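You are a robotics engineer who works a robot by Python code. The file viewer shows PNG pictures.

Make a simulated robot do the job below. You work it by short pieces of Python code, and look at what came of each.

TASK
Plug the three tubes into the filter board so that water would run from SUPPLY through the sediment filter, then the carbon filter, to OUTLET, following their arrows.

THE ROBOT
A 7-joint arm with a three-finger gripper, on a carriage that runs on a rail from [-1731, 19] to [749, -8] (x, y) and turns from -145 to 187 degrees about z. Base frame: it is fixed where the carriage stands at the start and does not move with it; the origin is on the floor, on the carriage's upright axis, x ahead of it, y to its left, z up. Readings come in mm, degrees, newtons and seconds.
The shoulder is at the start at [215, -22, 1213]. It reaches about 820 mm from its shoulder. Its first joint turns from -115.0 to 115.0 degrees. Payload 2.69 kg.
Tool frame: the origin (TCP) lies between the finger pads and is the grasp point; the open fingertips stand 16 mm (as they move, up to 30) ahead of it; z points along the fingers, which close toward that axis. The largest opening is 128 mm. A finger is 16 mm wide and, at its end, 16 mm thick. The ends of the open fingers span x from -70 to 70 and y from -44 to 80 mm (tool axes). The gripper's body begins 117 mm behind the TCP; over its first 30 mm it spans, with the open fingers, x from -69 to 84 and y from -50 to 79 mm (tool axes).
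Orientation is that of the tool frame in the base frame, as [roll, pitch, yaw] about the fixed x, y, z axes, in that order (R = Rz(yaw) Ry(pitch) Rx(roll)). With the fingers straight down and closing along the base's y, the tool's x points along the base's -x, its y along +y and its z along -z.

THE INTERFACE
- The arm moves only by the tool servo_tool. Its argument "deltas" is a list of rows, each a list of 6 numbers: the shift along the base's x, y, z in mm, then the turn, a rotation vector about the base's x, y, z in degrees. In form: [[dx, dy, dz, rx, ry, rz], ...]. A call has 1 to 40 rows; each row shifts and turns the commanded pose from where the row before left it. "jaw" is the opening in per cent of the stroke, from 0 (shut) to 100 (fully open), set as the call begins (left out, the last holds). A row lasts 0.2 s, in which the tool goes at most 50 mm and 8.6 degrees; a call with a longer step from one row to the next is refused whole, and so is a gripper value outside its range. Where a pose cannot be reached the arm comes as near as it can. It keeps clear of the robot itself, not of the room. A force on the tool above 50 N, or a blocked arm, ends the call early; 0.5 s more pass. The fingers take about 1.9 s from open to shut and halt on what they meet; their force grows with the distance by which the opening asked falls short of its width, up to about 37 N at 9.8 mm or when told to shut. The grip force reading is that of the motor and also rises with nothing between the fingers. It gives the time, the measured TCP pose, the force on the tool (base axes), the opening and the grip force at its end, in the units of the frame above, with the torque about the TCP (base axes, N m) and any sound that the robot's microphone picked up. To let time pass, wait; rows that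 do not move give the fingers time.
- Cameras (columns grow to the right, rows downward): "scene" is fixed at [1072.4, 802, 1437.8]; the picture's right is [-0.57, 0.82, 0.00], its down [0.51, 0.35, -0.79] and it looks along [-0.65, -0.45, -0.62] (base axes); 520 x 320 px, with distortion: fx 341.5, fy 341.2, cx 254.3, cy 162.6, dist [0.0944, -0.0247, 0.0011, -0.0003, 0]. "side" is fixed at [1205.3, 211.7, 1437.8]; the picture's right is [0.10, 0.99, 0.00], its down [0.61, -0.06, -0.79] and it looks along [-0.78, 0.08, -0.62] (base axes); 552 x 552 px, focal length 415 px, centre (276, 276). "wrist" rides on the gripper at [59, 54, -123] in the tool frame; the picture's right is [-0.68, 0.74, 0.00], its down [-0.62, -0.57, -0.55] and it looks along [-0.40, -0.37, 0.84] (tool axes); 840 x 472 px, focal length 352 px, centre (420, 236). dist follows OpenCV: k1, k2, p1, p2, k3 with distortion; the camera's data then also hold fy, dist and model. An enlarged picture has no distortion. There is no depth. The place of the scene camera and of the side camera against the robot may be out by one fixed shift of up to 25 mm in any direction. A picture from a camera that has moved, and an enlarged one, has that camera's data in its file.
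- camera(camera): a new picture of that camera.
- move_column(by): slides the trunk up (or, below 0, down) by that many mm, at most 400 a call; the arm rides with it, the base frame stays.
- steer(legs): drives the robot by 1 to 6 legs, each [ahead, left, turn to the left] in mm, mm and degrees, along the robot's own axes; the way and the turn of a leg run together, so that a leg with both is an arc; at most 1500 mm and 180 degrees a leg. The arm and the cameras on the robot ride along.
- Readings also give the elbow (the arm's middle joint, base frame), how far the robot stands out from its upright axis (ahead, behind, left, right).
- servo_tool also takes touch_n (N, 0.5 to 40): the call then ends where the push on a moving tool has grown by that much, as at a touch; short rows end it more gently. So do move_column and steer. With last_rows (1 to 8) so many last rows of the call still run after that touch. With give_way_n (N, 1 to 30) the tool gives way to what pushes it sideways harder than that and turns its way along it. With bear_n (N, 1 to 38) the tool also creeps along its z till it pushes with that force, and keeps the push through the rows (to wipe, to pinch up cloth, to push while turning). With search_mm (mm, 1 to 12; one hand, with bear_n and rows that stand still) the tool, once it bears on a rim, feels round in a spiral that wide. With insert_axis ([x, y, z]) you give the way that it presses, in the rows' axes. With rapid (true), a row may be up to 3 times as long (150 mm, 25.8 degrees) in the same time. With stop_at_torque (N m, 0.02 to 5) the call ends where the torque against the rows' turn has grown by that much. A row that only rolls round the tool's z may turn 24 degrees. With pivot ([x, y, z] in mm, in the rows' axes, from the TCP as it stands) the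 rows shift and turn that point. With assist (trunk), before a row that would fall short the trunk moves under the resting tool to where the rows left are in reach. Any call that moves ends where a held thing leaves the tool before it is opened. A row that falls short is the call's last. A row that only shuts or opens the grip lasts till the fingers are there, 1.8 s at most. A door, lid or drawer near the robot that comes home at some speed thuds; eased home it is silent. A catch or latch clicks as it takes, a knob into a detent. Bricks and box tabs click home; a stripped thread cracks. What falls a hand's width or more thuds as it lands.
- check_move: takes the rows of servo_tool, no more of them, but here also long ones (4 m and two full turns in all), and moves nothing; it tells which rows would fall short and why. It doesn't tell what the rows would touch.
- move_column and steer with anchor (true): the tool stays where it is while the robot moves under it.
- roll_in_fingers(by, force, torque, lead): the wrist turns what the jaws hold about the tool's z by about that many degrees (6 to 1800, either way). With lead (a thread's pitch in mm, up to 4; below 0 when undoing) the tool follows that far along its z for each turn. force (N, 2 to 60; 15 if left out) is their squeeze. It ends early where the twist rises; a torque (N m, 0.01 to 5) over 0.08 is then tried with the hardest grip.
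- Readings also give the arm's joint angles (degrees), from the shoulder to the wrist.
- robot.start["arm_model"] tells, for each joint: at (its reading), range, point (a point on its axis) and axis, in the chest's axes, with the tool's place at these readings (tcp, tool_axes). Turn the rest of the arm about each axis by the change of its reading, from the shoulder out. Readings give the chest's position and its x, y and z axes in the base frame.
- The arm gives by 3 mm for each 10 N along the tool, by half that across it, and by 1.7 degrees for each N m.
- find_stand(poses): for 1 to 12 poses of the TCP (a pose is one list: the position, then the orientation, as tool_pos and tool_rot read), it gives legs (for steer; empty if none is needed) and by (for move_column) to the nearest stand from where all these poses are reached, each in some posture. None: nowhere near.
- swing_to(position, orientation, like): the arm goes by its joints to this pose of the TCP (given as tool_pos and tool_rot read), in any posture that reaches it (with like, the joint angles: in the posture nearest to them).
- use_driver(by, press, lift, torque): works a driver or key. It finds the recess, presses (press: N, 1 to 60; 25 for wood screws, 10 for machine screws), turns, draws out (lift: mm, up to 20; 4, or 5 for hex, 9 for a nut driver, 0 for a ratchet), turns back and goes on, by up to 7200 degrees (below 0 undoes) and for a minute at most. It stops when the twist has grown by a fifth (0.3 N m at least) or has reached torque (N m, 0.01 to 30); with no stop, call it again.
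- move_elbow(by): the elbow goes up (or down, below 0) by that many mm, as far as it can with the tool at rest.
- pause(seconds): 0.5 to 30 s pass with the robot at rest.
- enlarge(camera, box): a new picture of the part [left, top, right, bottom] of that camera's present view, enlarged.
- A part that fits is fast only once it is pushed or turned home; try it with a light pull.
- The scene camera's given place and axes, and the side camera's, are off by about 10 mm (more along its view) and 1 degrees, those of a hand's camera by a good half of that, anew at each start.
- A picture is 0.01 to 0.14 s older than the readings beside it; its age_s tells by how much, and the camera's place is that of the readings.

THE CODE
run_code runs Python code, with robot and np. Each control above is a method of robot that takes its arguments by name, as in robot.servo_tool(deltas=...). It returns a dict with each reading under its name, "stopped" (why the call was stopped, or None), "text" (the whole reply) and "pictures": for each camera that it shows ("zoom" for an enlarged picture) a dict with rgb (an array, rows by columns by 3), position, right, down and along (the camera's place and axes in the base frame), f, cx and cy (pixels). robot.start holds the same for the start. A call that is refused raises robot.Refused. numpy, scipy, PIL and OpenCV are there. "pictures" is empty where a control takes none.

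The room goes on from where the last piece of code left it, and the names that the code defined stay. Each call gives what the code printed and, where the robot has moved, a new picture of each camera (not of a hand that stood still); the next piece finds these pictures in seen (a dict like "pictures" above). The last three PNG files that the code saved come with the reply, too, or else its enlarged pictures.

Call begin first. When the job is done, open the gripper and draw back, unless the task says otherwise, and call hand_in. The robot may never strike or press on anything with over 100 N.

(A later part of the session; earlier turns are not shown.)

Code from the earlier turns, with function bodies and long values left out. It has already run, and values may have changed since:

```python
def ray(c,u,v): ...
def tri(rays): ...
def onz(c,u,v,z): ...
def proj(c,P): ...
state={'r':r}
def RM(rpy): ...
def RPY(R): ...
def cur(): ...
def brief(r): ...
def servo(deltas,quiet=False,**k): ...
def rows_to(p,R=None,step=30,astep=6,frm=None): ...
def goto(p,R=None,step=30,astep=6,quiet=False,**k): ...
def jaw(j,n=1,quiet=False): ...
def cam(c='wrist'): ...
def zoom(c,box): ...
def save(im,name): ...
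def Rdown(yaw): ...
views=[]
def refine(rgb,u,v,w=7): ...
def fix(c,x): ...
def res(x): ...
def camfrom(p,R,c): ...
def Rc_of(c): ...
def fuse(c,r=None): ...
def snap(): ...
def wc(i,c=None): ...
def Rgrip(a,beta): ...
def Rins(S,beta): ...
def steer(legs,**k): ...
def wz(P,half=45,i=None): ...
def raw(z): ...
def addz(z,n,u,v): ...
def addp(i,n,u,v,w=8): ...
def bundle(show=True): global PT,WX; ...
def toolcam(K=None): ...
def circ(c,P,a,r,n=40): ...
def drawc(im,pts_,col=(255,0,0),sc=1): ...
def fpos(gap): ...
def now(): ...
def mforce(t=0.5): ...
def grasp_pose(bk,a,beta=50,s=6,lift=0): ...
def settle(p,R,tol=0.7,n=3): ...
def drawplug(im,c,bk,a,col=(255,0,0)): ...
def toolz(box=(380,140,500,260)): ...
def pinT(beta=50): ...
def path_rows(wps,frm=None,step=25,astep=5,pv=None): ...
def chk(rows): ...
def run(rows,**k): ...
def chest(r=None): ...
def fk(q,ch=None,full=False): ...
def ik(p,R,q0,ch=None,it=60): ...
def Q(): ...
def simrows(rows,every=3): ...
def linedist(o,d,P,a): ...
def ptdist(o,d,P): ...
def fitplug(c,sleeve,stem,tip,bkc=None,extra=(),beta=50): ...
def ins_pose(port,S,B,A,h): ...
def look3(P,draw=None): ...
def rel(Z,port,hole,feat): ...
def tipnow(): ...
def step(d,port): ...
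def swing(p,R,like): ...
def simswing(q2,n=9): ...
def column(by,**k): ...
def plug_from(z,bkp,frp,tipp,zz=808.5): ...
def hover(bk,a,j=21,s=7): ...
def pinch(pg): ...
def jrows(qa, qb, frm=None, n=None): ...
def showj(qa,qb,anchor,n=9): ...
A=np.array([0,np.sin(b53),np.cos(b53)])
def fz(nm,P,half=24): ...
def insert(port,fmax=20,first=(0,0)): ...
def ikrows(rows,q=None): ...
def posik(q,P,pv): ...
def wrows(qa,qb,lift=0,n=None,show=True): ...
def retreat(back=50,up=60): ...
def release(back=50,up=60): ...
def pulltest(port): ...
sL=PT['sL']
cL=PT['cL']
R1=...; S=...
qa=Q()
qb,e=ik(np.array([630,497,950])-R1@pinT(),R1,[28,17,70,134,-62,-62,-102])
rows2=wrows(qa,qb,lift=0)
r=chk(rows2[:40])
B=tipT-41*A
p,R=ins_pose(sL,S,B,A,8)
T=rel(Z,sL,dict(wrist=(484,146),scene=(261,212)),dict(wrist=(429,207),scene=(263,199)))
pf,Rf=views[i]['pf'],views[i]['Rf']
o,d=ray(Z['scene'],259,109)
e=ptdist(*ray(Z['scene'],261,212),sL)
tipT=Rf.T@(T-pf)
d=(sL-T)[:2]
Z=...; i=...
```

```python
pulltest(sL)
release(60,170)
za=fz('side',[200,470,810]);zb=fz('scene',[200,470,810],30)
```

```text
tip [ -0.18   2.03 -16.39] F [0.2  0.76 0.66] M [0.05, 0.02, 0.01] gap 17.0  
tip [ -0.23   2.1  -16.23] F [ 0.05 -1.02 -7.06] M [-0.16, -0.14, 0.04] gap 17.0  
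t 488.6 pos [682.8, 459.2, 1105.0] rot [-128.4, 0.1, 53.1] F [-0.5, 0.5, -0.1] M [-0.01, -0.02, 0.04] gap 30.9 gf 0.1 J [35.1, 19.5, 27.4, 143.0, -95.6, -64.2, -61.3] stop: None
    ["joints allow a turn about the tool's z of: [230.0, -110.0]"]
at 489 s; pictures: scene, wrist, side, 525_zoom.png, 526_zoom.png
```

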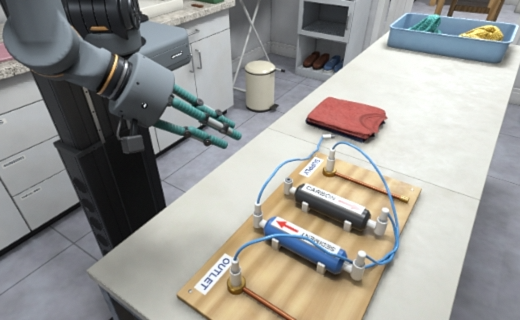

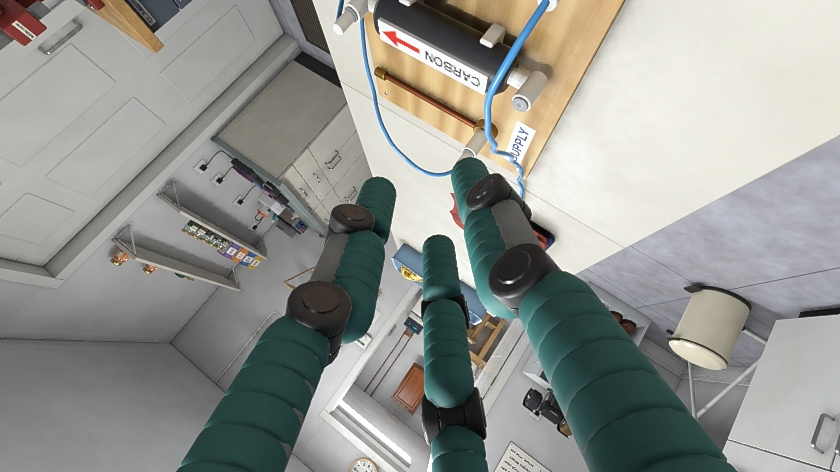

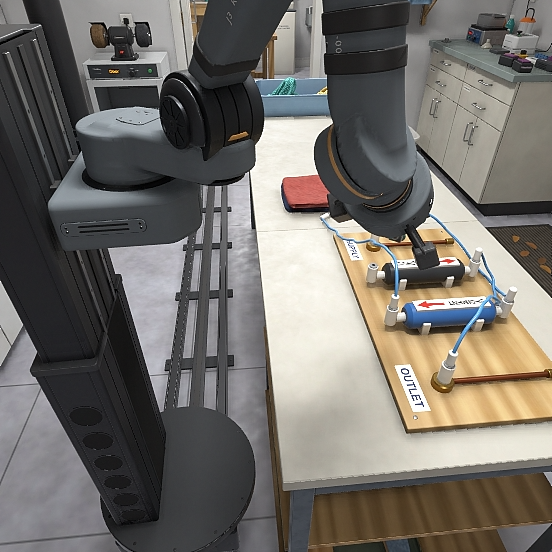

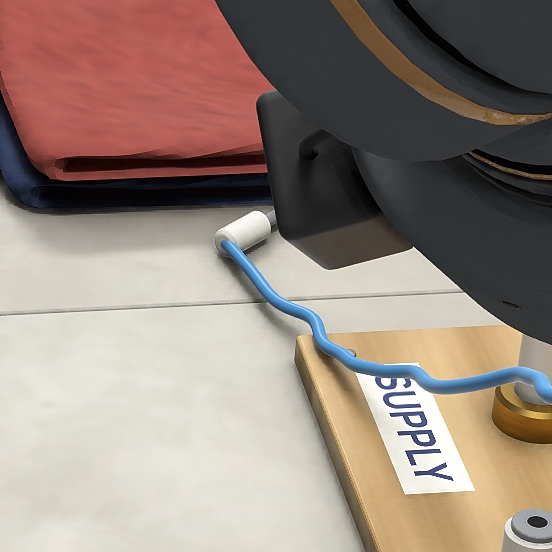

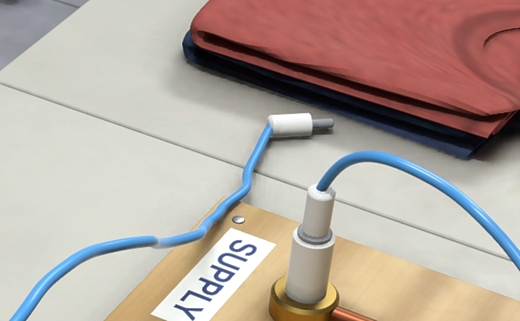

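```python
bk,a=plug_from(zb,(273,126),(311,124),(331,124))
print(onz(za,225,243,808.5),onz(zb,190,62,801),onz(zb,468,158,801))
for bx in (250,320,400):
    ch=(np.array([bx,-5,1275.]),chest()[1])
    pg,Rg=grasp_pose(bk,a)
    R1=Rins([-0.7,-0.7],52);p1=cL+[0,0,30]-R1@pinT()
    print(bx,[ (np.round(q_),round(e_)) for q_,e_ in (ik(pg,Rg,[0,0,70,130,100,48,-118],ch),ik(pg,Rg,[0,0,70,130,-70,-48,90],ch),ik(p1,R1,[0,-9,70,130,-120,60,70],ch),ik(p1,R1,[0,-9,70,130,80,-60,-70],ch))])
```

```text
bk [154.18 453.74 808.5 ] a [-0.61  0.79  0.  ] [-0.64  0.77  0.  ] len 25.79794797624325 39.06981827480706
[158.13 452.06 808.5 ] [ 99.41 364.6  801.  ] [106.69 571.73 801.  ]
250 [(array([  -1.,   18.,   98.,  140.,  117.,  104., -165.]), 0), (array([-10.,  38.,  96., 139.,  -9., -93.,  69.]), 0), (array([  43.,  -56.,   82.,  139., -164.,   94.,   97.]), 0), (array([  23.,  -20.,   87.,  144.,   71., -114.,  -20.]), 0)]
320 [(array([ -15.,   13.,   97.,  140.,  122.,  112., -155.]), 0), (array([-27.,  40.,  95., 138.,   1., -99.,  83.]), 0), (array([  16.,  -35.,   86.,  144., -163.,   98.,  105.]), 0), (array([  11.,  -25.,   88.,  145.,   76., -104.,  -14.]), 0)]
400 [(array([ -29.,    8.,   93.,  137.,  136.,  108., -135.]), 0), (array([-44.,  37.,  91., 135.,  11., -99.,  99.]), 0), (array([  -1.,  -31.,   85.,  142., -150.,   85.,  114.]), 0), (array([ -4., -26.,  85., 143.,  79., -88., -16.]), 0)]
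at 489 s; pictures: none, as the robot has not moved
```

```python
steer([[0,180,0]]);print(chest()[0])
R=Rgrip(a,50);p=np.array([170,470,1020.])
q,e=ik(p,R,[-44,37,60,135,11,-80,99]);print(q,e);simswing(q,13)
```

```text
t 490.7 pos [502.5, 459.4, 1106.6] rot [-128.1, 0.1, 53.2] F [0.8, 0.9, 1.1] M [-0.01, 0.02, 0.02] gap 30.9 gf 0.0 J [35.2, 19.5, 27.6, 142.9, -95.6, -64.6, -61.2] stop: None
base [400.9, -5.3, 91.4]
[ 403.7   -5.2 1265.5]
[-67.76  75.79  38.12 147.   -26.91 -51.05  98.17] 0.6306352823112693
[ 502.  459. 1107.] [-0.63  0.47 -0.62]
[ 474.  488. 1104.] [-0.62  0.49 -0.61]
[ 444.  512. 1100.] [-0.61  0.51 -0.61]
[ 412.  530. 1095.] [-0.59  0.52 -0.61]
[ 380.  544. 1090.] [-0.58  0.53 -0.62]
[ 348.  552. 1084.] [-0.56  0.54 -0.63]
[ 316.  555. 1076.] [-0.54  0.54 -0.64]
[ 286.  552. 1068.] [-0.52  0.54 -0.66]
[ 257.  545. 1060.] [-0.5   0.54 -0.68]
[ 231.  532. 1050.] [-0.48  0.54 -0.7 ]
[ 207.  516. 1041.] [-0.45  0.53 -0.72]
[ 187.  495. 1030.] [-0.42  0.52 -0.74]
[ 170.  470. 1020.] [-0.39  0.51 -0.77]
at 491 s; pictures: scene, wrist, side
```

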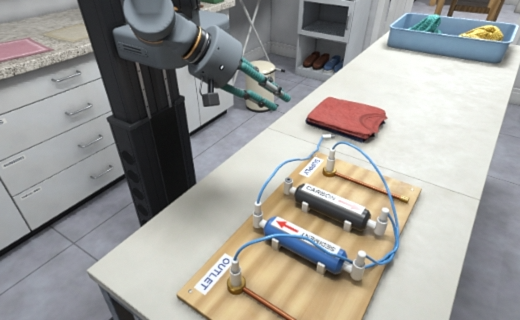

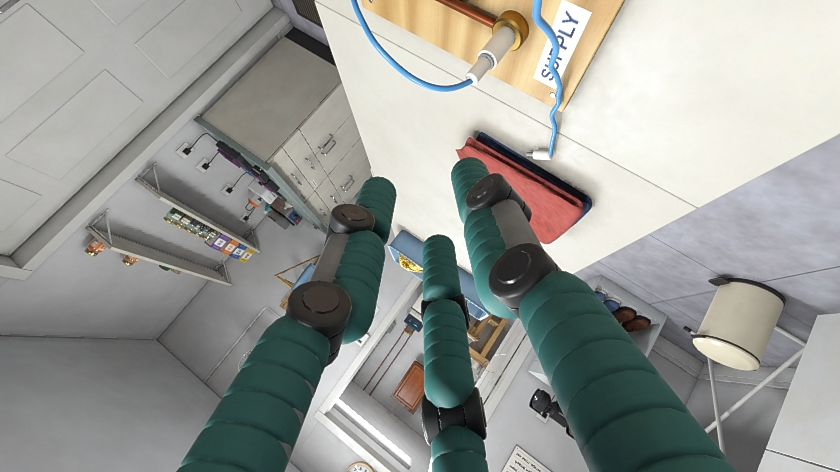

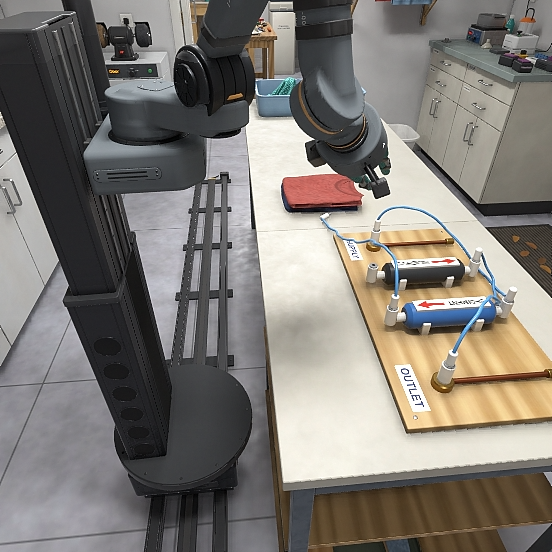

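```python
p=np.array([150,480,1000.]);q,e=ik(p,R,q);print(q,e)
swing(p,R,q)
pg,Rg=grasp_pose(bk,a,s=6.5)
rows=rows_to(pg+[0,0,68]-25*a,Rg);r=chk(rows)
if 'every row' in r['text']:
    run(rows,jaw=50)
    i1=snap();z=wz(bk+13*a,40,i1)
```

```text
[-70.59  73.92  43.44 142.24 -22.04 -51.84  98.46] 0.018567612545382774
t 494.6 pos [149.1, 480.1, 1000.6] rot [140.0, 0.1, -142.2] F [-0.3, -0.8, -0.2] M [-0.01, -0.03, -0.02] gap 30.9 gf 0.0 J [-61.9, 63.1, 43.5, 147.8, -15.7, -57.7, 96.4] stop: None
every row is in reach
t 495.9 pos [172.5, 429.4, 899.5] rot [139.8, 0.1, -142.2] F [-0.5, -0.2, 0.2] M [0.01, 0.05, -0.02] gap 63.9 gf 0.1 J [-68.3, 79.2, 71.2, 143.5, -7.8, -80.2, 86.0] stop: None
    ["joints allow a turn about the tool's z of: [80.0, -210.0]"]
at 496 s; pictures: scene, wrist, side, 534_zoom.png
```

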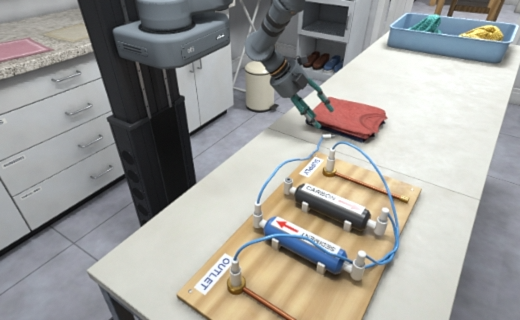

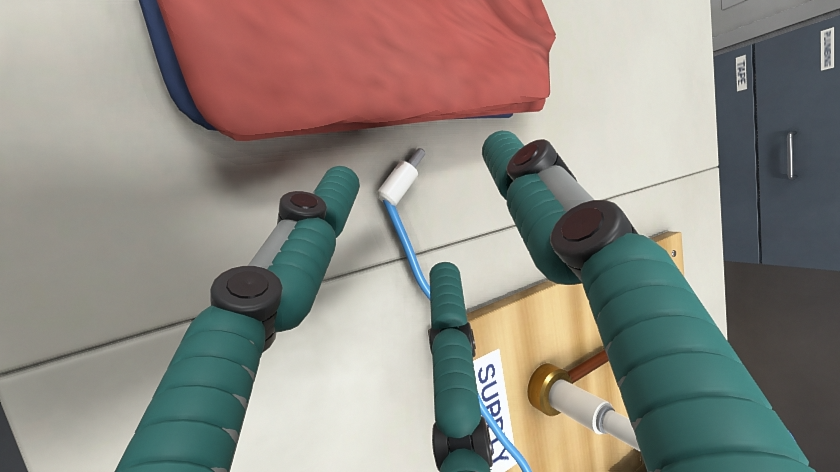

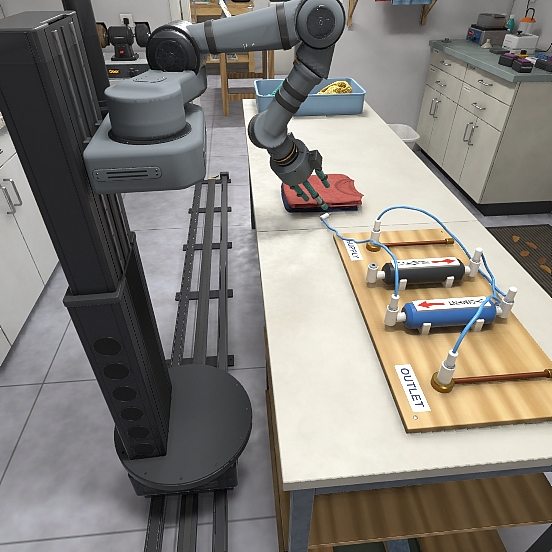

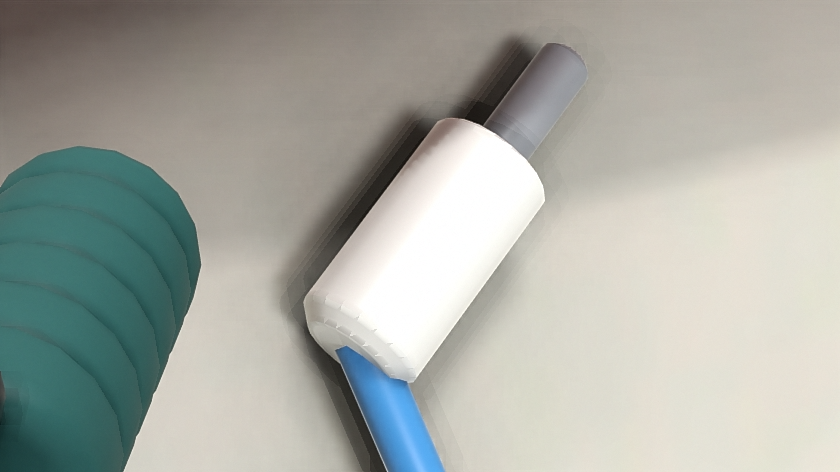

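```python
bk,a=plug_from(z,(360,337),(492,160),(567,62))
pg,Rg=grasp_pose(bk,a,s=6.5)
print('shirt edge',onz(wc(i1),380,123,825),onz(wc(i1),300,135,825),'finger A tip',pg+Rg@np.array([0,21.2,29]),'finger B tip',pg+Rg@np.array([18.4,-10.6,29]))
r=chk(rows_to(pg,Rg))
if 'every row' in r['text']:
    pg,Rg,z=hover(bk,a,s=6.5)
```

```text
bk [155.02 454.13 808.5 ] a [-0.63  0.78  0.  ] [-0.63  0.78  0.  ] len 25.592000887457477 40.56810989075245
shirt edge [111.57 452.36 825.  ] [113.38 406.52 825.  ] finger A tip [134.85 479.25 824.76] finger B tip [135.76 448.74 804.32]
every row is in reach
t 497.3 pos [155.5, 453.6, 852.0] rot [139.8, 0.1, -141.3] F [0.1, 0.2, -0.3] M [-0.02, 0.0, 0.02] gap 26.9 gf 0.0 J [-67.6, 73.3, 79.4, 130.9, -7.4, -76.8, 89.5] stop: None
    ["joints allow a turn about the tool's z of: [80.0, -260.0]"]
at [156.95 451.27 849.78] err [-0.26  0.79  0.56]
at 498 s; pictures: scene, wrist, side, a.png
```

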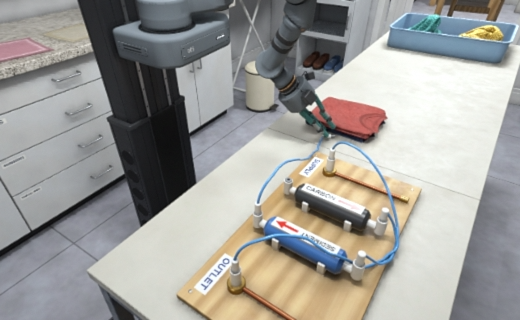

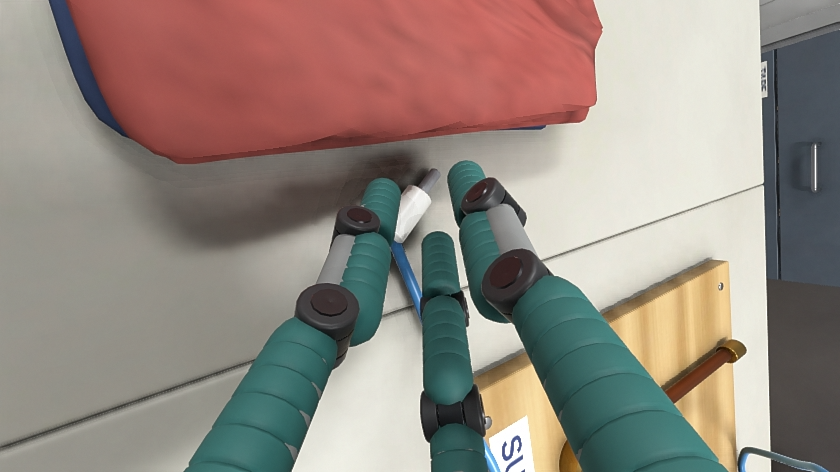

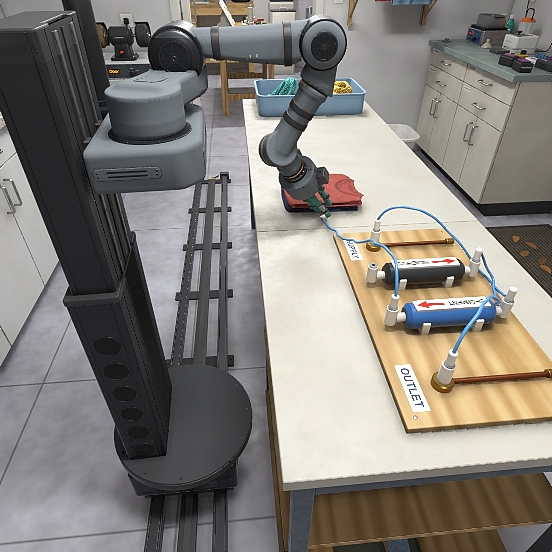

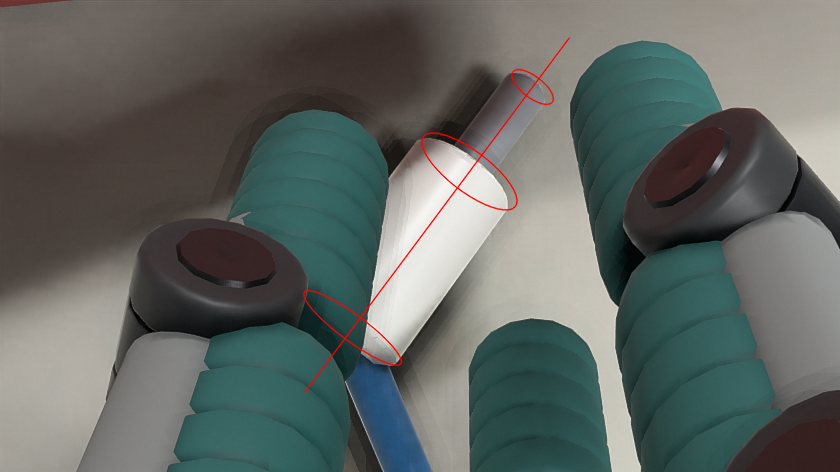

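```python
if pinch(pg):
    servo([[1,0,5,0,0,0]]*4+[[6,-2,15,0,0,0]]*3)
    tz=toolz((322,140,536,260))
```

```text
t 501.1 pos [157.5, 450.8, 834.8] rot [139.8, 0.1, -141.3] F [0.4, -0.6, -1.4] M [0.02, 0.0, -0.02] gap 26.3 gf 0.0 J [-67.5, 73.3, 83.0, 128.0, -7.0, -77.5, 89.2] stop: stopped in row 11: the force on the tool changed by as much as was asked; the commanded pose now lies on the row's line, as far along as the tool got
    ["joints allow a turn about the tool's z of: [80.0, -260.0]", "stopped in row 11: the force on the tool changed by as much as was asked; the commanded pose now lies on the row's line, as far along as the tool got"]
touch at [157.44 450.47 834.05] expected [156.69 452.06 833.34]
t 501.7 pos [157.6, 450.8, 834.6] rot [139.5, -0.1, -141.2] F [-0.3, 0.3, 5.1] M [0.03, 0.04, -0.02] gap 26.3 gf 0.1 J [-67.5, 73.6, 83.3, 127.9, -7.1, -77.9, 89.1] stop: None
    ['mean force: [-0.92, 0.89, 4.59]', "joints allow a turn about the tool's z of: [80.0, -260.0]"]
t 507.7 pos [157.2, 449.9, 833.7] rot [140.0, -0.1, -141.0] F [-0.4, -0.5, 2.1] M [0.03, 0.0, -0.04] gap 16.7 gf 37.0 J [-67.3, 73.3, 83.3, 127.8, -7.3, -77.4, 88.9] stop: None
    ['mean force: [0.09, 0.05, 2.48]', "joints allow a turn about the tool's z of: [80.0, -260.0]"]
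t 509.7 pos [180.4, 445.3, 897.9] rot [140.0, -0.1, -141.1] F [0.2, -0.2, 0.4] M [-0.03, -0.02, 0.0] gap 16.7 gf 36.7 J [-63.9, 76.1, 70.5, 141.6, -11.4, -76.2, 85.0] stop: None
    ["joints allow a turn about the tool's z of: [80.0, -260.0]"]
at 510 s; pictures: scene, wrist, side, 552_zoom.png
```

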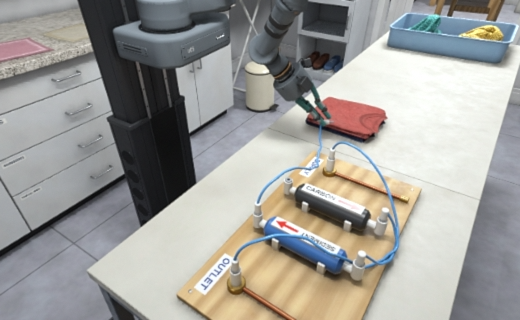

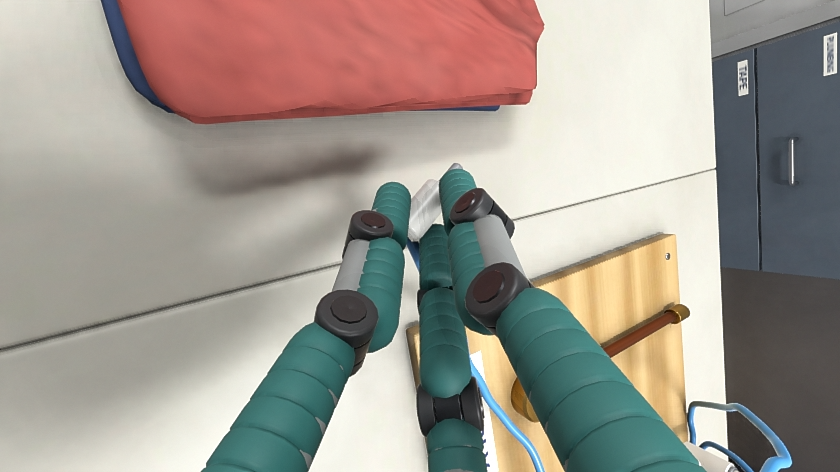

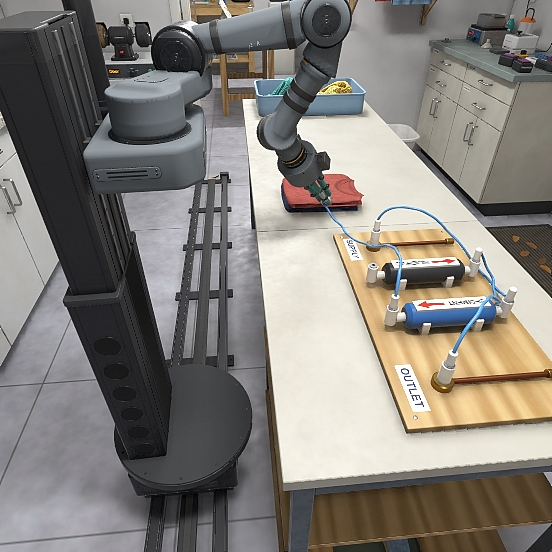

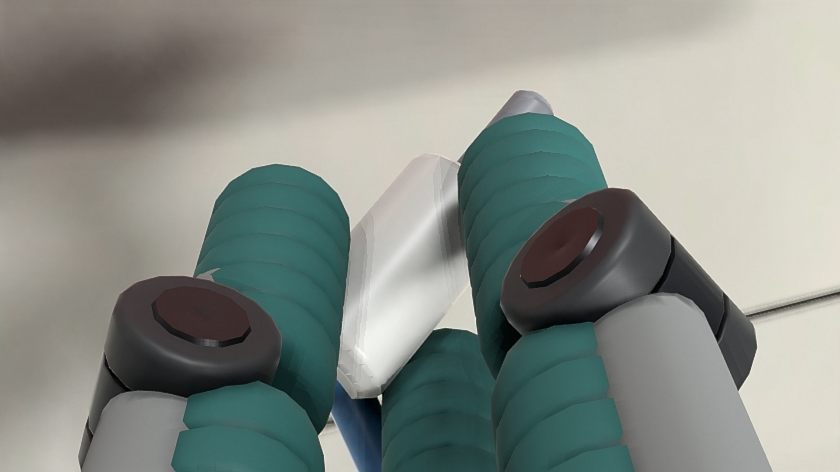

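```python
S=[-0.75,-0.66];R1=Rins(S,52)
qa=Q();qb,e=ik(np.array([400,470,1020])-R1@pinT(),R1,[-30,0,60,140,79,-70,-16]);print(qa,qb,e)
rows2=wrows(qa,qb,lift=20);print(len(rows2));r=chk(rows2[:40])
```

```text
[-63.9  76.1  70.5 141.6 -11.4 -76.2  85. ] [-28.86 -11.63  47.42 147.    88.99 -66.4  -38.58] 101.4027114173504
[-67.  73.  62. 146.   2. -75.  69.] [196. 468. 903.] [-0.71  0.7  -0.09]
[-75.  75.  57. 146.  15. -74.  53.] [217. 483. 930.] [-0.74  0.64 -0.2 ]
[-78.  72.  53. 146.  27. -72.  37.] [237. 495. 954.] [-0.72  0.6  -0.35]
[-75.  64.  51. 146.  40. -71.  21.] [257. 506. 974.] [-0.66  0.55 -0.51]
[-69.  51.  49. 146.  53. -70.   5.] [277. 518. 992.] [-0.55  0.5  -0.67]
[-58.  34.  48. 146.  66. -69. -11.] [ 296.  530. 1006.] [-0.41  0.42 -0.81]
[-44.  11.  47. 146.  79. -67. -27.] [ 316.  540. 1017.] [-0.26  0.3  -0.92]
31
every row is in reach
at 512 s; pictures: scene, wrist, side
```

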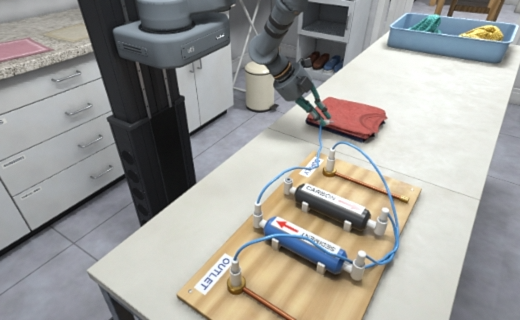

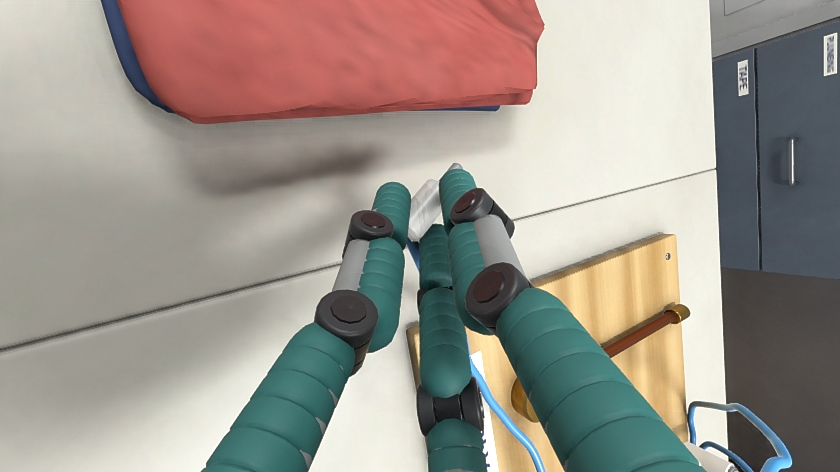

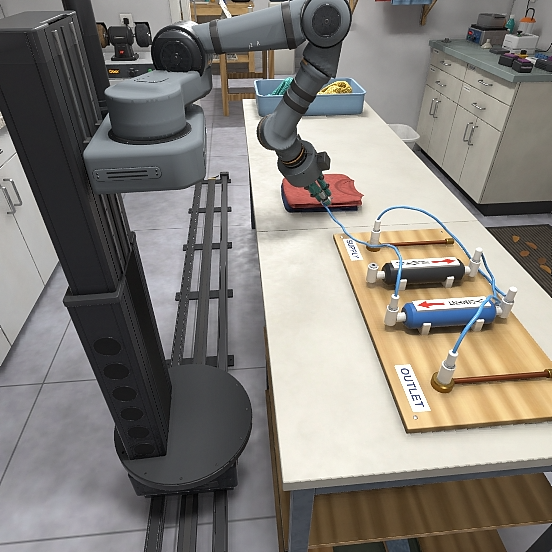

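```python
pc,Rc_=cur()
for bx in (480,560,640):
  for cz in (1265,1340):
    ch=(np.array([bx,-5,cz]),chest()[1])
    q1=ik(pc,Rc_,Q(),ch);q2=ik(np.array([400,470,1000])-R1@pinT(),R1,[-50,20,60,140,79,-70,-16],ch);q3=ik(cL+[0,0,25]-R1@pinT(),R1,q2[0],ch)
    print(bx,cz,[(np.round(q_).astype(int).tolist(),round(e_)) for q_,e_ in(q1,q2,q3)])
print(state['r']['trunk travel left (down, up)'])
```

```text
480 1265 [([-75, 67, 68, 136, -1, -73, 97], 0), ([-53, 15, 52, 146, 92, -64, -51], 0), ([-41, 20, 78, 136, 77, -81, -32], 0)]
480 1340 [([-75, 68, 84, 123, 0, -76, 97], 0), ([-53, 15, 70, 136, 88, -67, -40], 0), ([-41, 19, 93, 121, 77, -80, -33], 0)]
560 1265 [([-81, 57, 67, 128, 6, -63, 103], 0), ([-60, 13, 52, 131, 112, -60, -70], 0), ([-50, 15, 75, 127, 88, -67, -46], 0)]
560 1340 [([-81, 57, 82, 115, 8, -66, 104], 0), ([-60, 12, 68, 123, 106, -60, -61], 0), ([-49, 15, 90, 112, 88, -67, -45], 0)]
640 1265 [([-83, 46, 67, 116, 13, -50, 103], 0), ([-65, 11, 55, 113, 130, -65, -86], 0), ([-56, 13, 74, 114, 104, -61, -64], 0)]
640 1340 [([-83, 46, 81, 104, 14, -53, 104], 0), ([-65, 10, 69, 106, 125, -63, -79], 0), ([-56, 12, 89, 100, 104, -61, -63], 0)]
[-891.0, 99.0]
at 512 s; pictures: none, as the robot has not moved
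```

```python
steer([[0,-160,0]],anchor=True)
qa=Q();qb,e=ik(np.array([380,450,1010])-R1@pinT(),R1,[-60,13,52,131,112,-60,-70]);print(qa,qb,e)
rows2=wrows(qa,qb,lift=25);print(len(rows2));r=chk(rows2[:40])
```

```text
t 518.0 pos [179.4, 445.8, 897.8] rot [140.0, 0.0, -141.1] F [-0.5, -0.7, -0.2] M [0.0, -0.02, -0.03] gap 16.7 gf 37.3 J [-81.1, 56.6, 66.8, 126.7, 6.4, -62.3, 103.2] stop: None
base [562.6, -9.6, 91.5]
[-81.1  56.6  66.8 126.7   6.4 -62.3 103.2] [-63.38  12.    50.03 129.59 118.19 -60.89 -74.1 ] 0.009467441581608668
[-81.  53.  62. 132.  16. -62.  87.] [191. 451. 894.] [-0.7   0.71 -0.04]
[-81.  49.  58. 136.  26. -62.  72.] [210. 451. 912.] [-0.76  0.64 -0.12]
[-81.  46.  56. 138.  36. -62.  56.] [228. 451. 929.] [-0.79  0.57 -0.23]
[-81.  41.  53. 140.  46. -62.  40.] [246. 451. 945.] [-0.79  0.5  -0.36]
[-80.  37.  52. 141.  56. -62.  24.] [265. 451. 959.] [-0.74  0.44 -0.5 ]
[-79.  33.  51. 141.  66. -62.   9.] [283. 451. 971.] [-0.65  0.39 -0.65]
[-77.  28.  51. 140.  76. -61.  -7.] [302. 451. 982.] [-0.54  0.34 -0.77]
[-75.  24.  51. 138.  86. -61. -23.] [320. 450. 991.] [-0.39  0.29 -0.87]
[-72.  20.  51. 136.  96. -61. -39.] [339. 450. 999.] [-0.24  0.23 -0.94]
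[-69.  16.  51. 134. 106. -61. -54.] [ 357.  450. 1005.] [-0.11  0.15 -0.98]
[-65.  13.  50. 130. 116. -61. -70.] [ 375.  450. 1009.] [ 0.    0.05 -1.  ]
45
every row is in reach
at 518 s; pictures: scene, wrist, side
```

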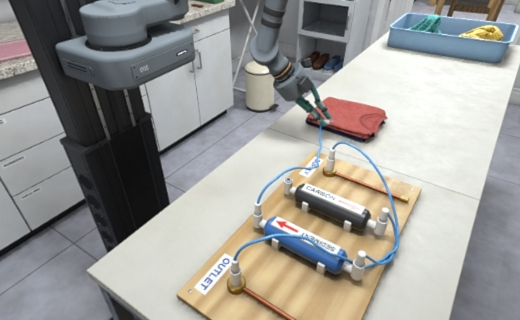

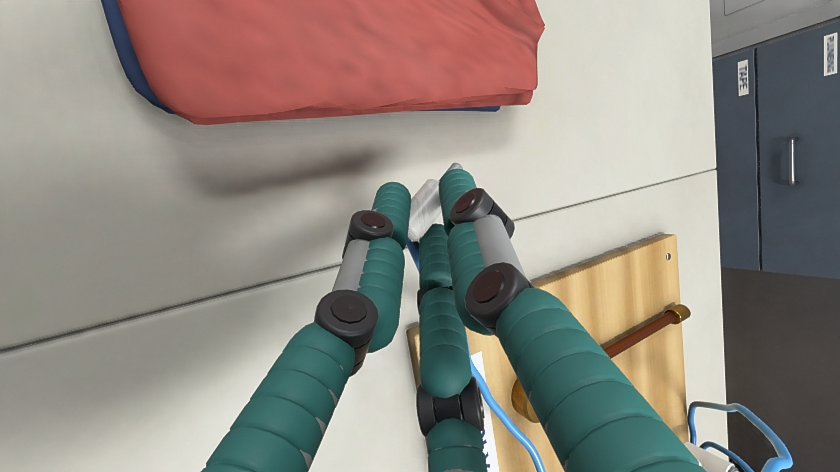

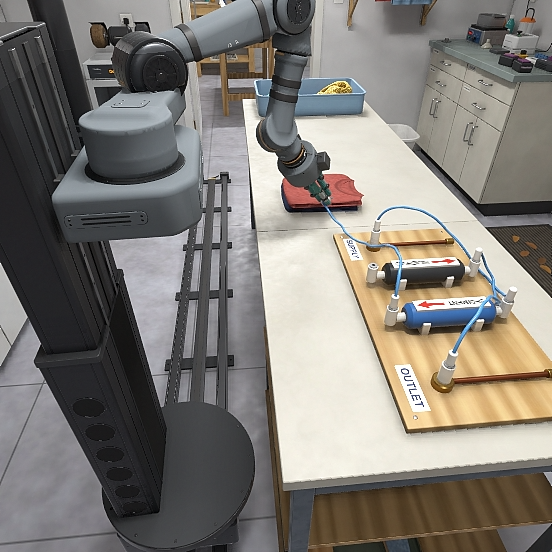

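```python
run(rows2)
tz=toolz((322,140,536,260))
za=fz('side',[480,480,900],80);zb=fz('scene',[480,480,900],70)
```

```text
t 528.9 pos [340.8, 433.6, 1013.3] rot [-128.8, 10.6, -47.2] F [-0.8, 1.3, 0.5] M [0.01, 0.02, 0.01] gap 16.7 gf 36.7 J [-76.7, 28.9, 50.9, 131.7, 102.5, -61.0, -56.8] stop: None
    ["joints allow a turn about the tool's z of: [250.0, -120.0]"]
t 530.3 pos [363.2, 434.6, 1019.4] rot [-128.4, 0.0, -48.6] F [0.2, -0.2, 0.5] M [0.01, 0.03, -0.02] gap 16.7 gf 36.9 J [-73.2, 27.3, 49.9, 127.7, 114.2, -60.7, -76.6] stop: None
    ["joints allow a turn about the tool's z of: [270.0, -90.0]"]
at 531 s; pictures: scene, wrist, side, 561_zoom.png, 562_zoom.png, 563_zoom.png
```

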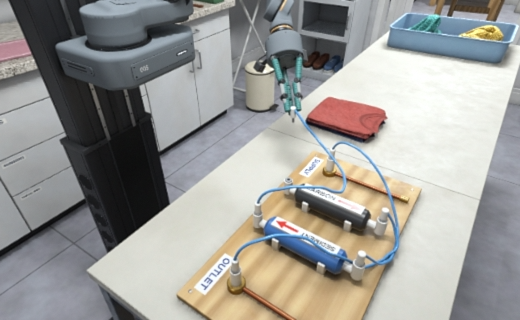

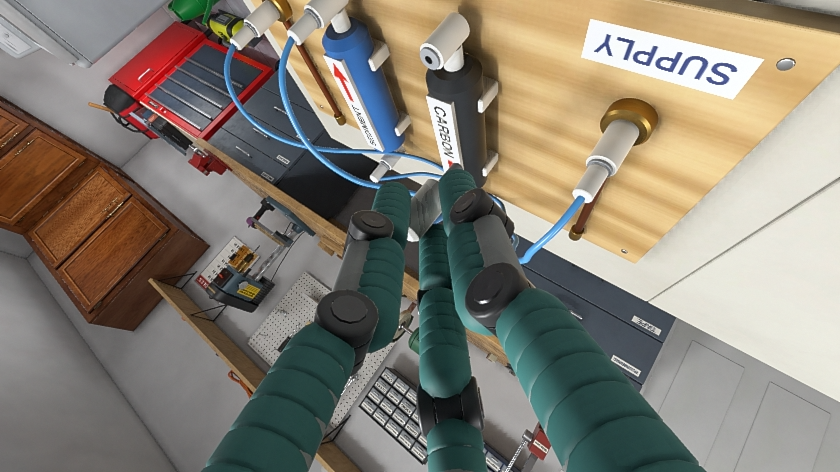

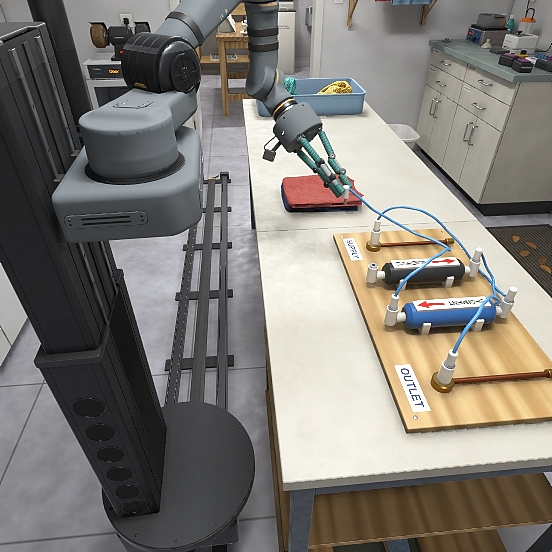

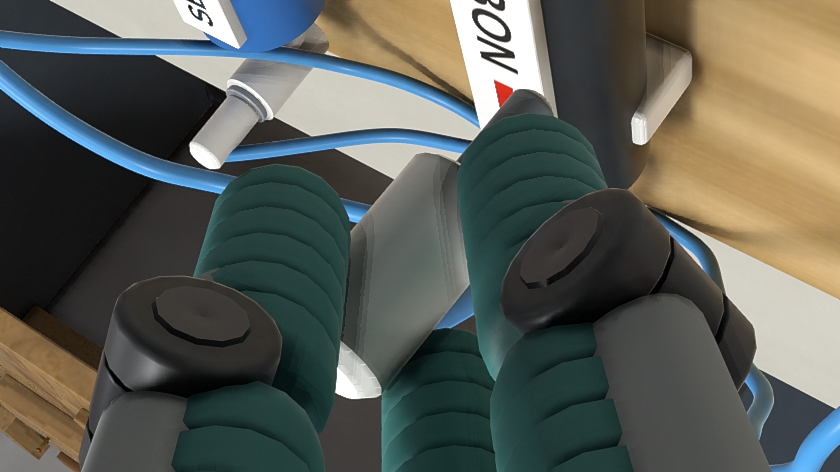

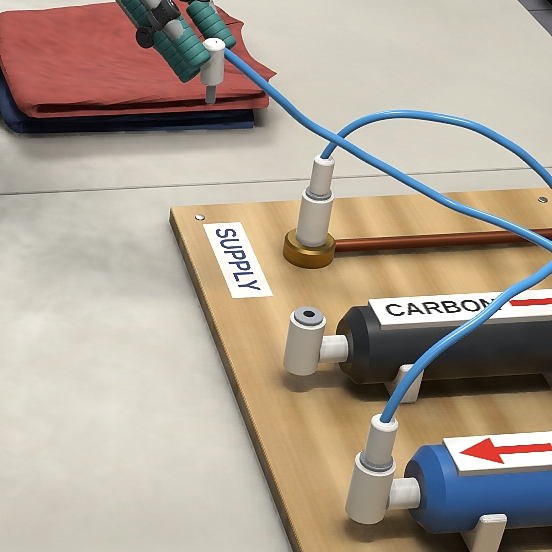

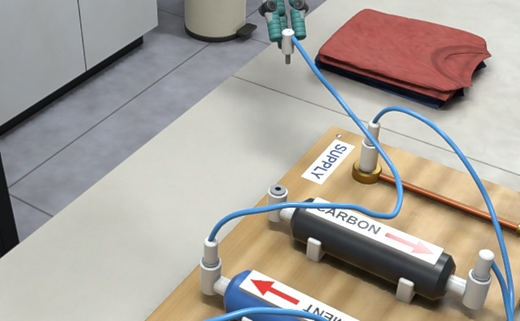

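```python
tipT=np.array([-0.5,20.5,45.5]);B=tipT-41*A
p,R=ins_pose(cL,S,B,A,70);rows=rows_to(p,R,step=12);r=chk(rows)
if 'every row' in r['text']:
    run(rows)
    p,R=ins_pose(cL,S,B,A,9);goto(p,R,step=8);settle(p,R,tol=1.2,n=1)
    Z,i=look3(cL+[0,0,10])
```

```text
every row is in reach
t 535.7 pos [465.6, 489.2, 982.8] rot [-127.7, -0.1, -48.5] F [0.0, 0.9, -0.7] M [0.0, 0.03, 0.02] gap 16.7 gf 36.9 J [-63.2, 36.3, 59.7, 132.3, 86.4, -65.6, -58.0] stop: None
    ["joints allow a turn about the tool's z of: [240.0, -120.0]"]
t 537.8 pos [467.4, 489.1, 925.6] rot [-128.0, 0.0, -48.6] F [-0.4, 0.5, -0.7] M [-0.01, 0.0, 0.02] gap 16.7 gf 37.0 J [-62.5, 35.7, 72.2, 124.6, 84.0, -67.4, -52.0] stop: None
    ["joints allow a turn about the tool's z of: [230.0, -120.0]"]
at [467.5  488.31 923.67] err [-0.66 -0.19  0.08]
at 540 s; pictures: scene, wrist, side, wrist.png, side.png, scene.png
```

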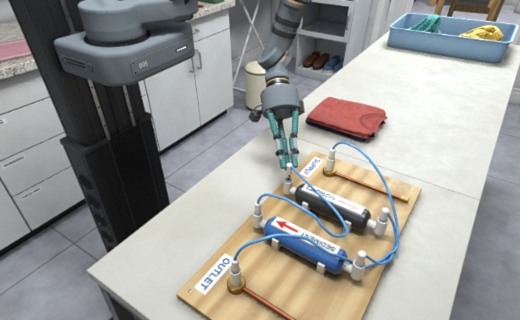

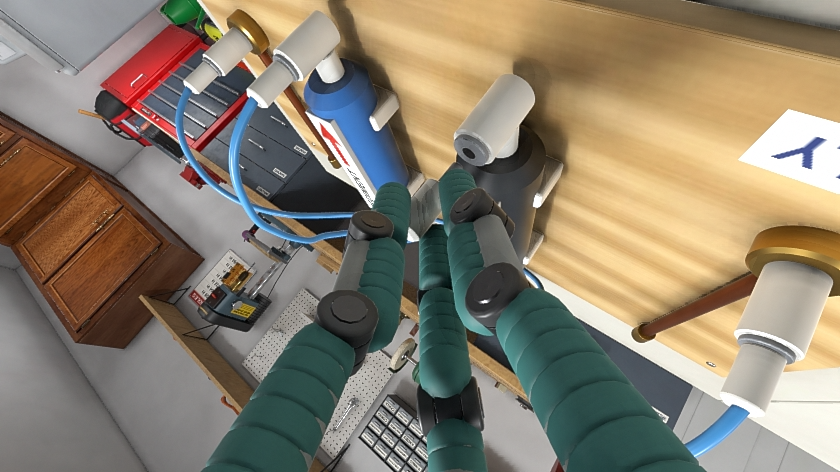

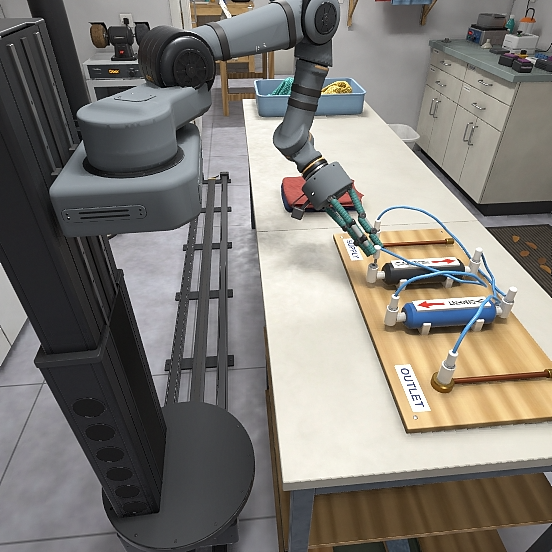

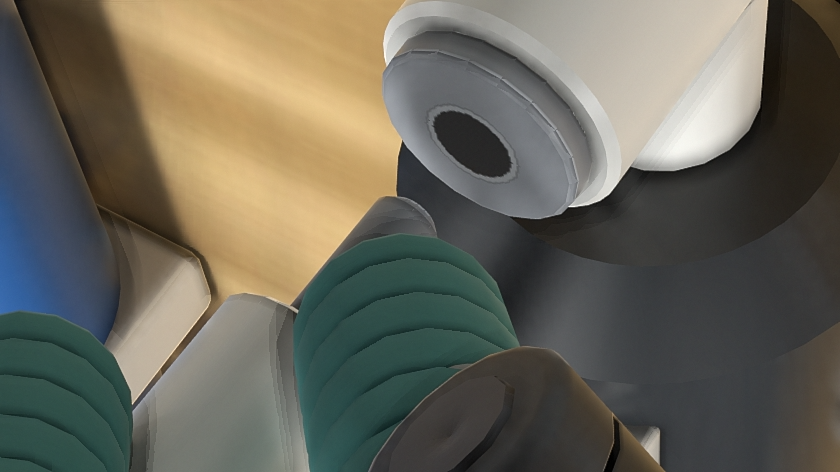

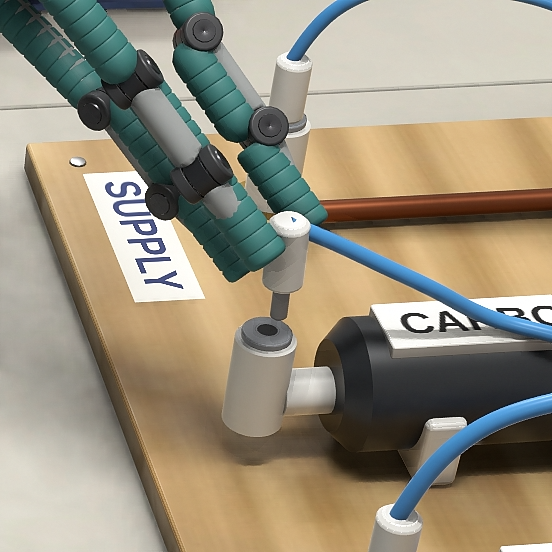

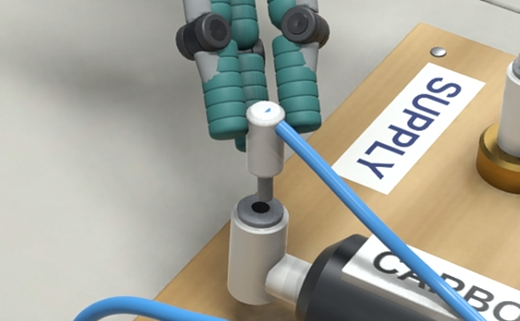

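```python
hole=dict(wrist=(472,143),side=(266,330),scene=(260,207))
T=rel(Z,cL,hole,dict(wrist=(406,220),side=(279,315),scene=(265,196)))
K=rel(Z,cL,hole,dict(side=(292,221),scene=(265,110)))
pf,Rf=views[i]['pf'],views[i]['Rf']
ax=(T-K)/np.linalg.norm(T-K)
print('tip in tool',Rf.T@(T-pf),'model rel',pf+Rf@tipT-cL,np.round(ax,3),np.linalg.norm(T-K))
```

```text
rel [1.74 2.83 7.81] [0.49 0.46 0.34]
rel [ 3.85  0.87 51.59] [0.23 0.23]
tip in tool [-1.86 19.78 48.23] model rel [0.7  0.09 8.93] [-0.05  0.04 -1.  ] 43.8809889539075
at 540 s; pictures: none, as the robot has not moved
```

```python
tipT=Rf.T@(T-pf);rv=np.degrees(np.cross(ax,[0,0,-1.]))*0.85;d=cL-T
servo([[d[0],d[1],-2.5]+list(rv),[0]*6],pivot=[float(x) for x in Rf@tipT])
Z,i=look3(cL+[0,0,10])
```

```text
t 542.1 pos [463.4, 487.2, 920.2] rot [-127.6, -3.1, -49.1] F [-0.9, 0.0, 0.3] M [-0.01, 0.0, -0.02] gap 16.7 gf 37.1 J [-62.2, 33.6, 73.1, 121.5, 89.2, -65.6, -58.6] stop: None
    ["joints allow a turn about the tool's z of: [240.0, -120.0]"]
at 543 s; pictures: scene, wrist, side, wrist.png, side.png, scene.png
```

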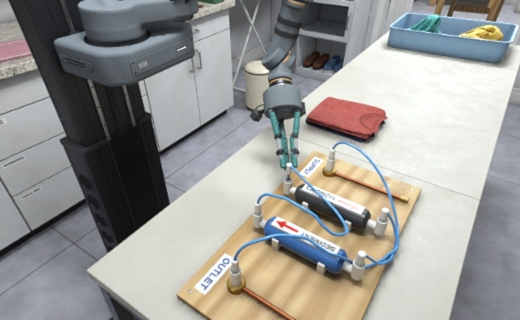

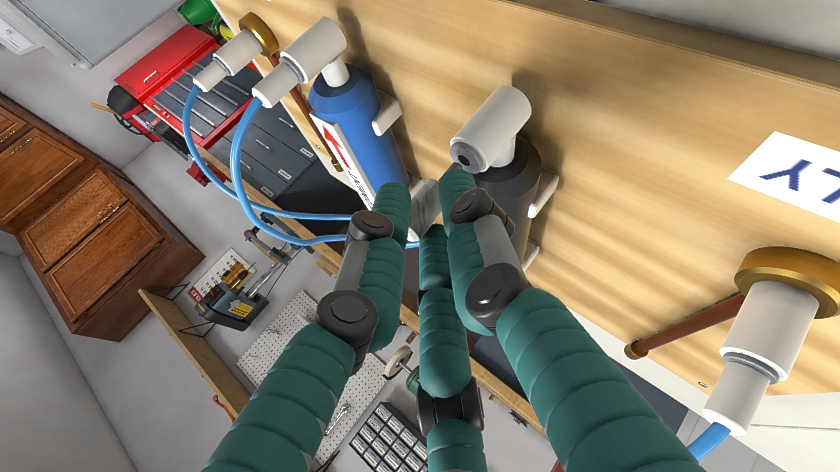

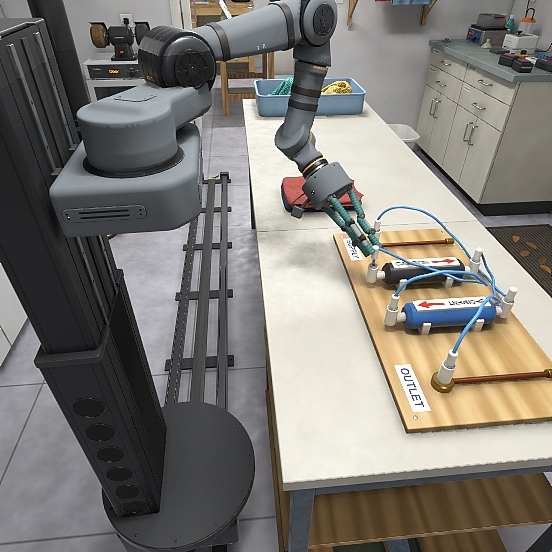

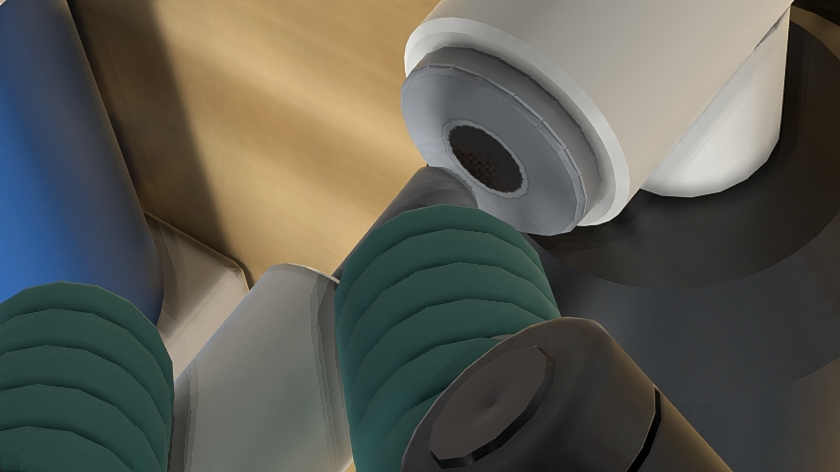

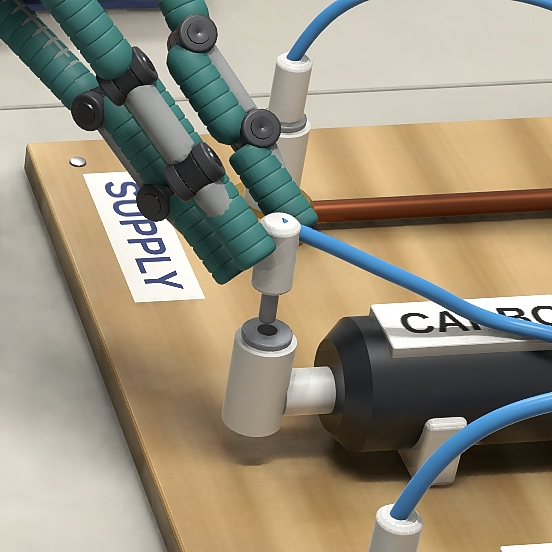

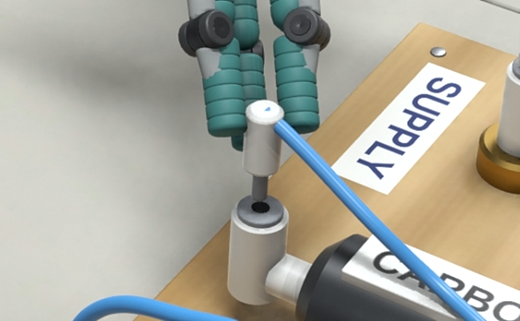

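```python
T=rel(Z,cL,dict(wrist=(486,159),side=(266,330),scene=(260,207)),dict(wrist=(448,191),side=(267,319),scene=(259,197)))
pf,Rf=views[i]['pf'],views[i]['Rf'];tipT=Rf.T@(T-pf);d=(cL-T)[:2]
if np.linalg.norm(d)<2.5:
    ok=insert(cL,first=d*0.8)
    Z,i=look3(cL+[0,0,5])
```

```text
rel [ 0.21 -0.66  4.99] [0.34 0.33 0.06]
tip [ 0.76 -0.06  4.18] F [ 0.01  0.12 -0.21] M [-0.01, -0.03, 0.01] gap 16.7  
tip [-0.04 -1.76  2.78] F [ 0.17 -0.39 -0.13] M [-0.02, 0.02, 0.0] gap 16.7  
tip [-1.04 -0.26  1.48] F [ 0.14 -0.12 -0.23] M [0.03, -0.04, 0.04] gap 16.7  
tip [-0.84  0.44 -0.22] F [-0.26  0.28 -0.51] M [-0.02, 0.05, 0.02] gap 16.7  
tip [-0.04  0.54 -1.92] F [0.51 0.67 0.34] M [-0.01, -0.03, 0.03] gap 16.7  
tip [ 0.56 -0.46 -3.02] F [0.24 0.13 0.56] M [0.01, -0.01, 0.01] gap 16.7  
tip [ 0.25 -0.01 -3.93] F [0.   0.25 3.09] M [0.05, -0.07, 0.02] gap 16.7  
tip [ 0.73  0.4  -4.78] F [0.4  0.5  4.08] M [0.1, -0.08, 0.01] gap 16.7  
tip [ 0.03  0.32 -5.28] F [ 0.64 -0.01  3.48] M [0.07, -0.08, 0.03] gap 16.7  
tip [ 0.56  0.29 -8.88] F [0.6  0.02 3.21] M [0.05, -0.12, 0.02] gap 16.7  
tip [ 0.52  0.31 -9.43] F [-0.1  -1.02  5.62] M [0.0, -0.09, -0.01] gap 16.7  
tip [  0.52   1.04 -11.34] F [-1.1  -1.33  8.86] M [0.07, -0.17, -0.04] gap 16.7  
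tip [ 0.83  1.27 -9.4 ] F [-0.08  0.76  9.93] M [0.2, -0.16, 0.08] gap 16.7  
tip [ 0.83  1.35 -9.64] F [-0.61 -0.82 10.72] M [0.14, -0.19, -0.04] gap 16.7  
tip [  1.57   0.75 -10.45] F [ 1.15 -0.02 14.22] M [0.23, -0.29, 0.01] gap 16.7  
tip [ -0.03   0.94 -14.75] F [ 0.49  0.92 11.57] M [0.18, -0.2, 0.0] gap 16.7  
tip [ -0.02   1.63 -15.5 ] F [ 0.52  1.12 11.26] M [0.22, -0.2, 0.04] gap 16.7  ['heard: snap']
tip [  0.07   1.85 -15.95] F [ 1.22 -0.09 15.68] M [0.24, -0.28, 0.0] gap 16.7  
tip [  1.77  -0.2  -14.96] F [ 1.69 -0.57 19.25] M [0.3, -0.38, 0.02] gap 17.6  
tip [  1.96   0.06 -15.02] F [ 1.62  1.2  21.93] M [0.39, -0.43, 0.04] gap 17.6  
snap True
at 567 s; pictures: scene, wrist, side, wrist.png, side.png, scene.png
```

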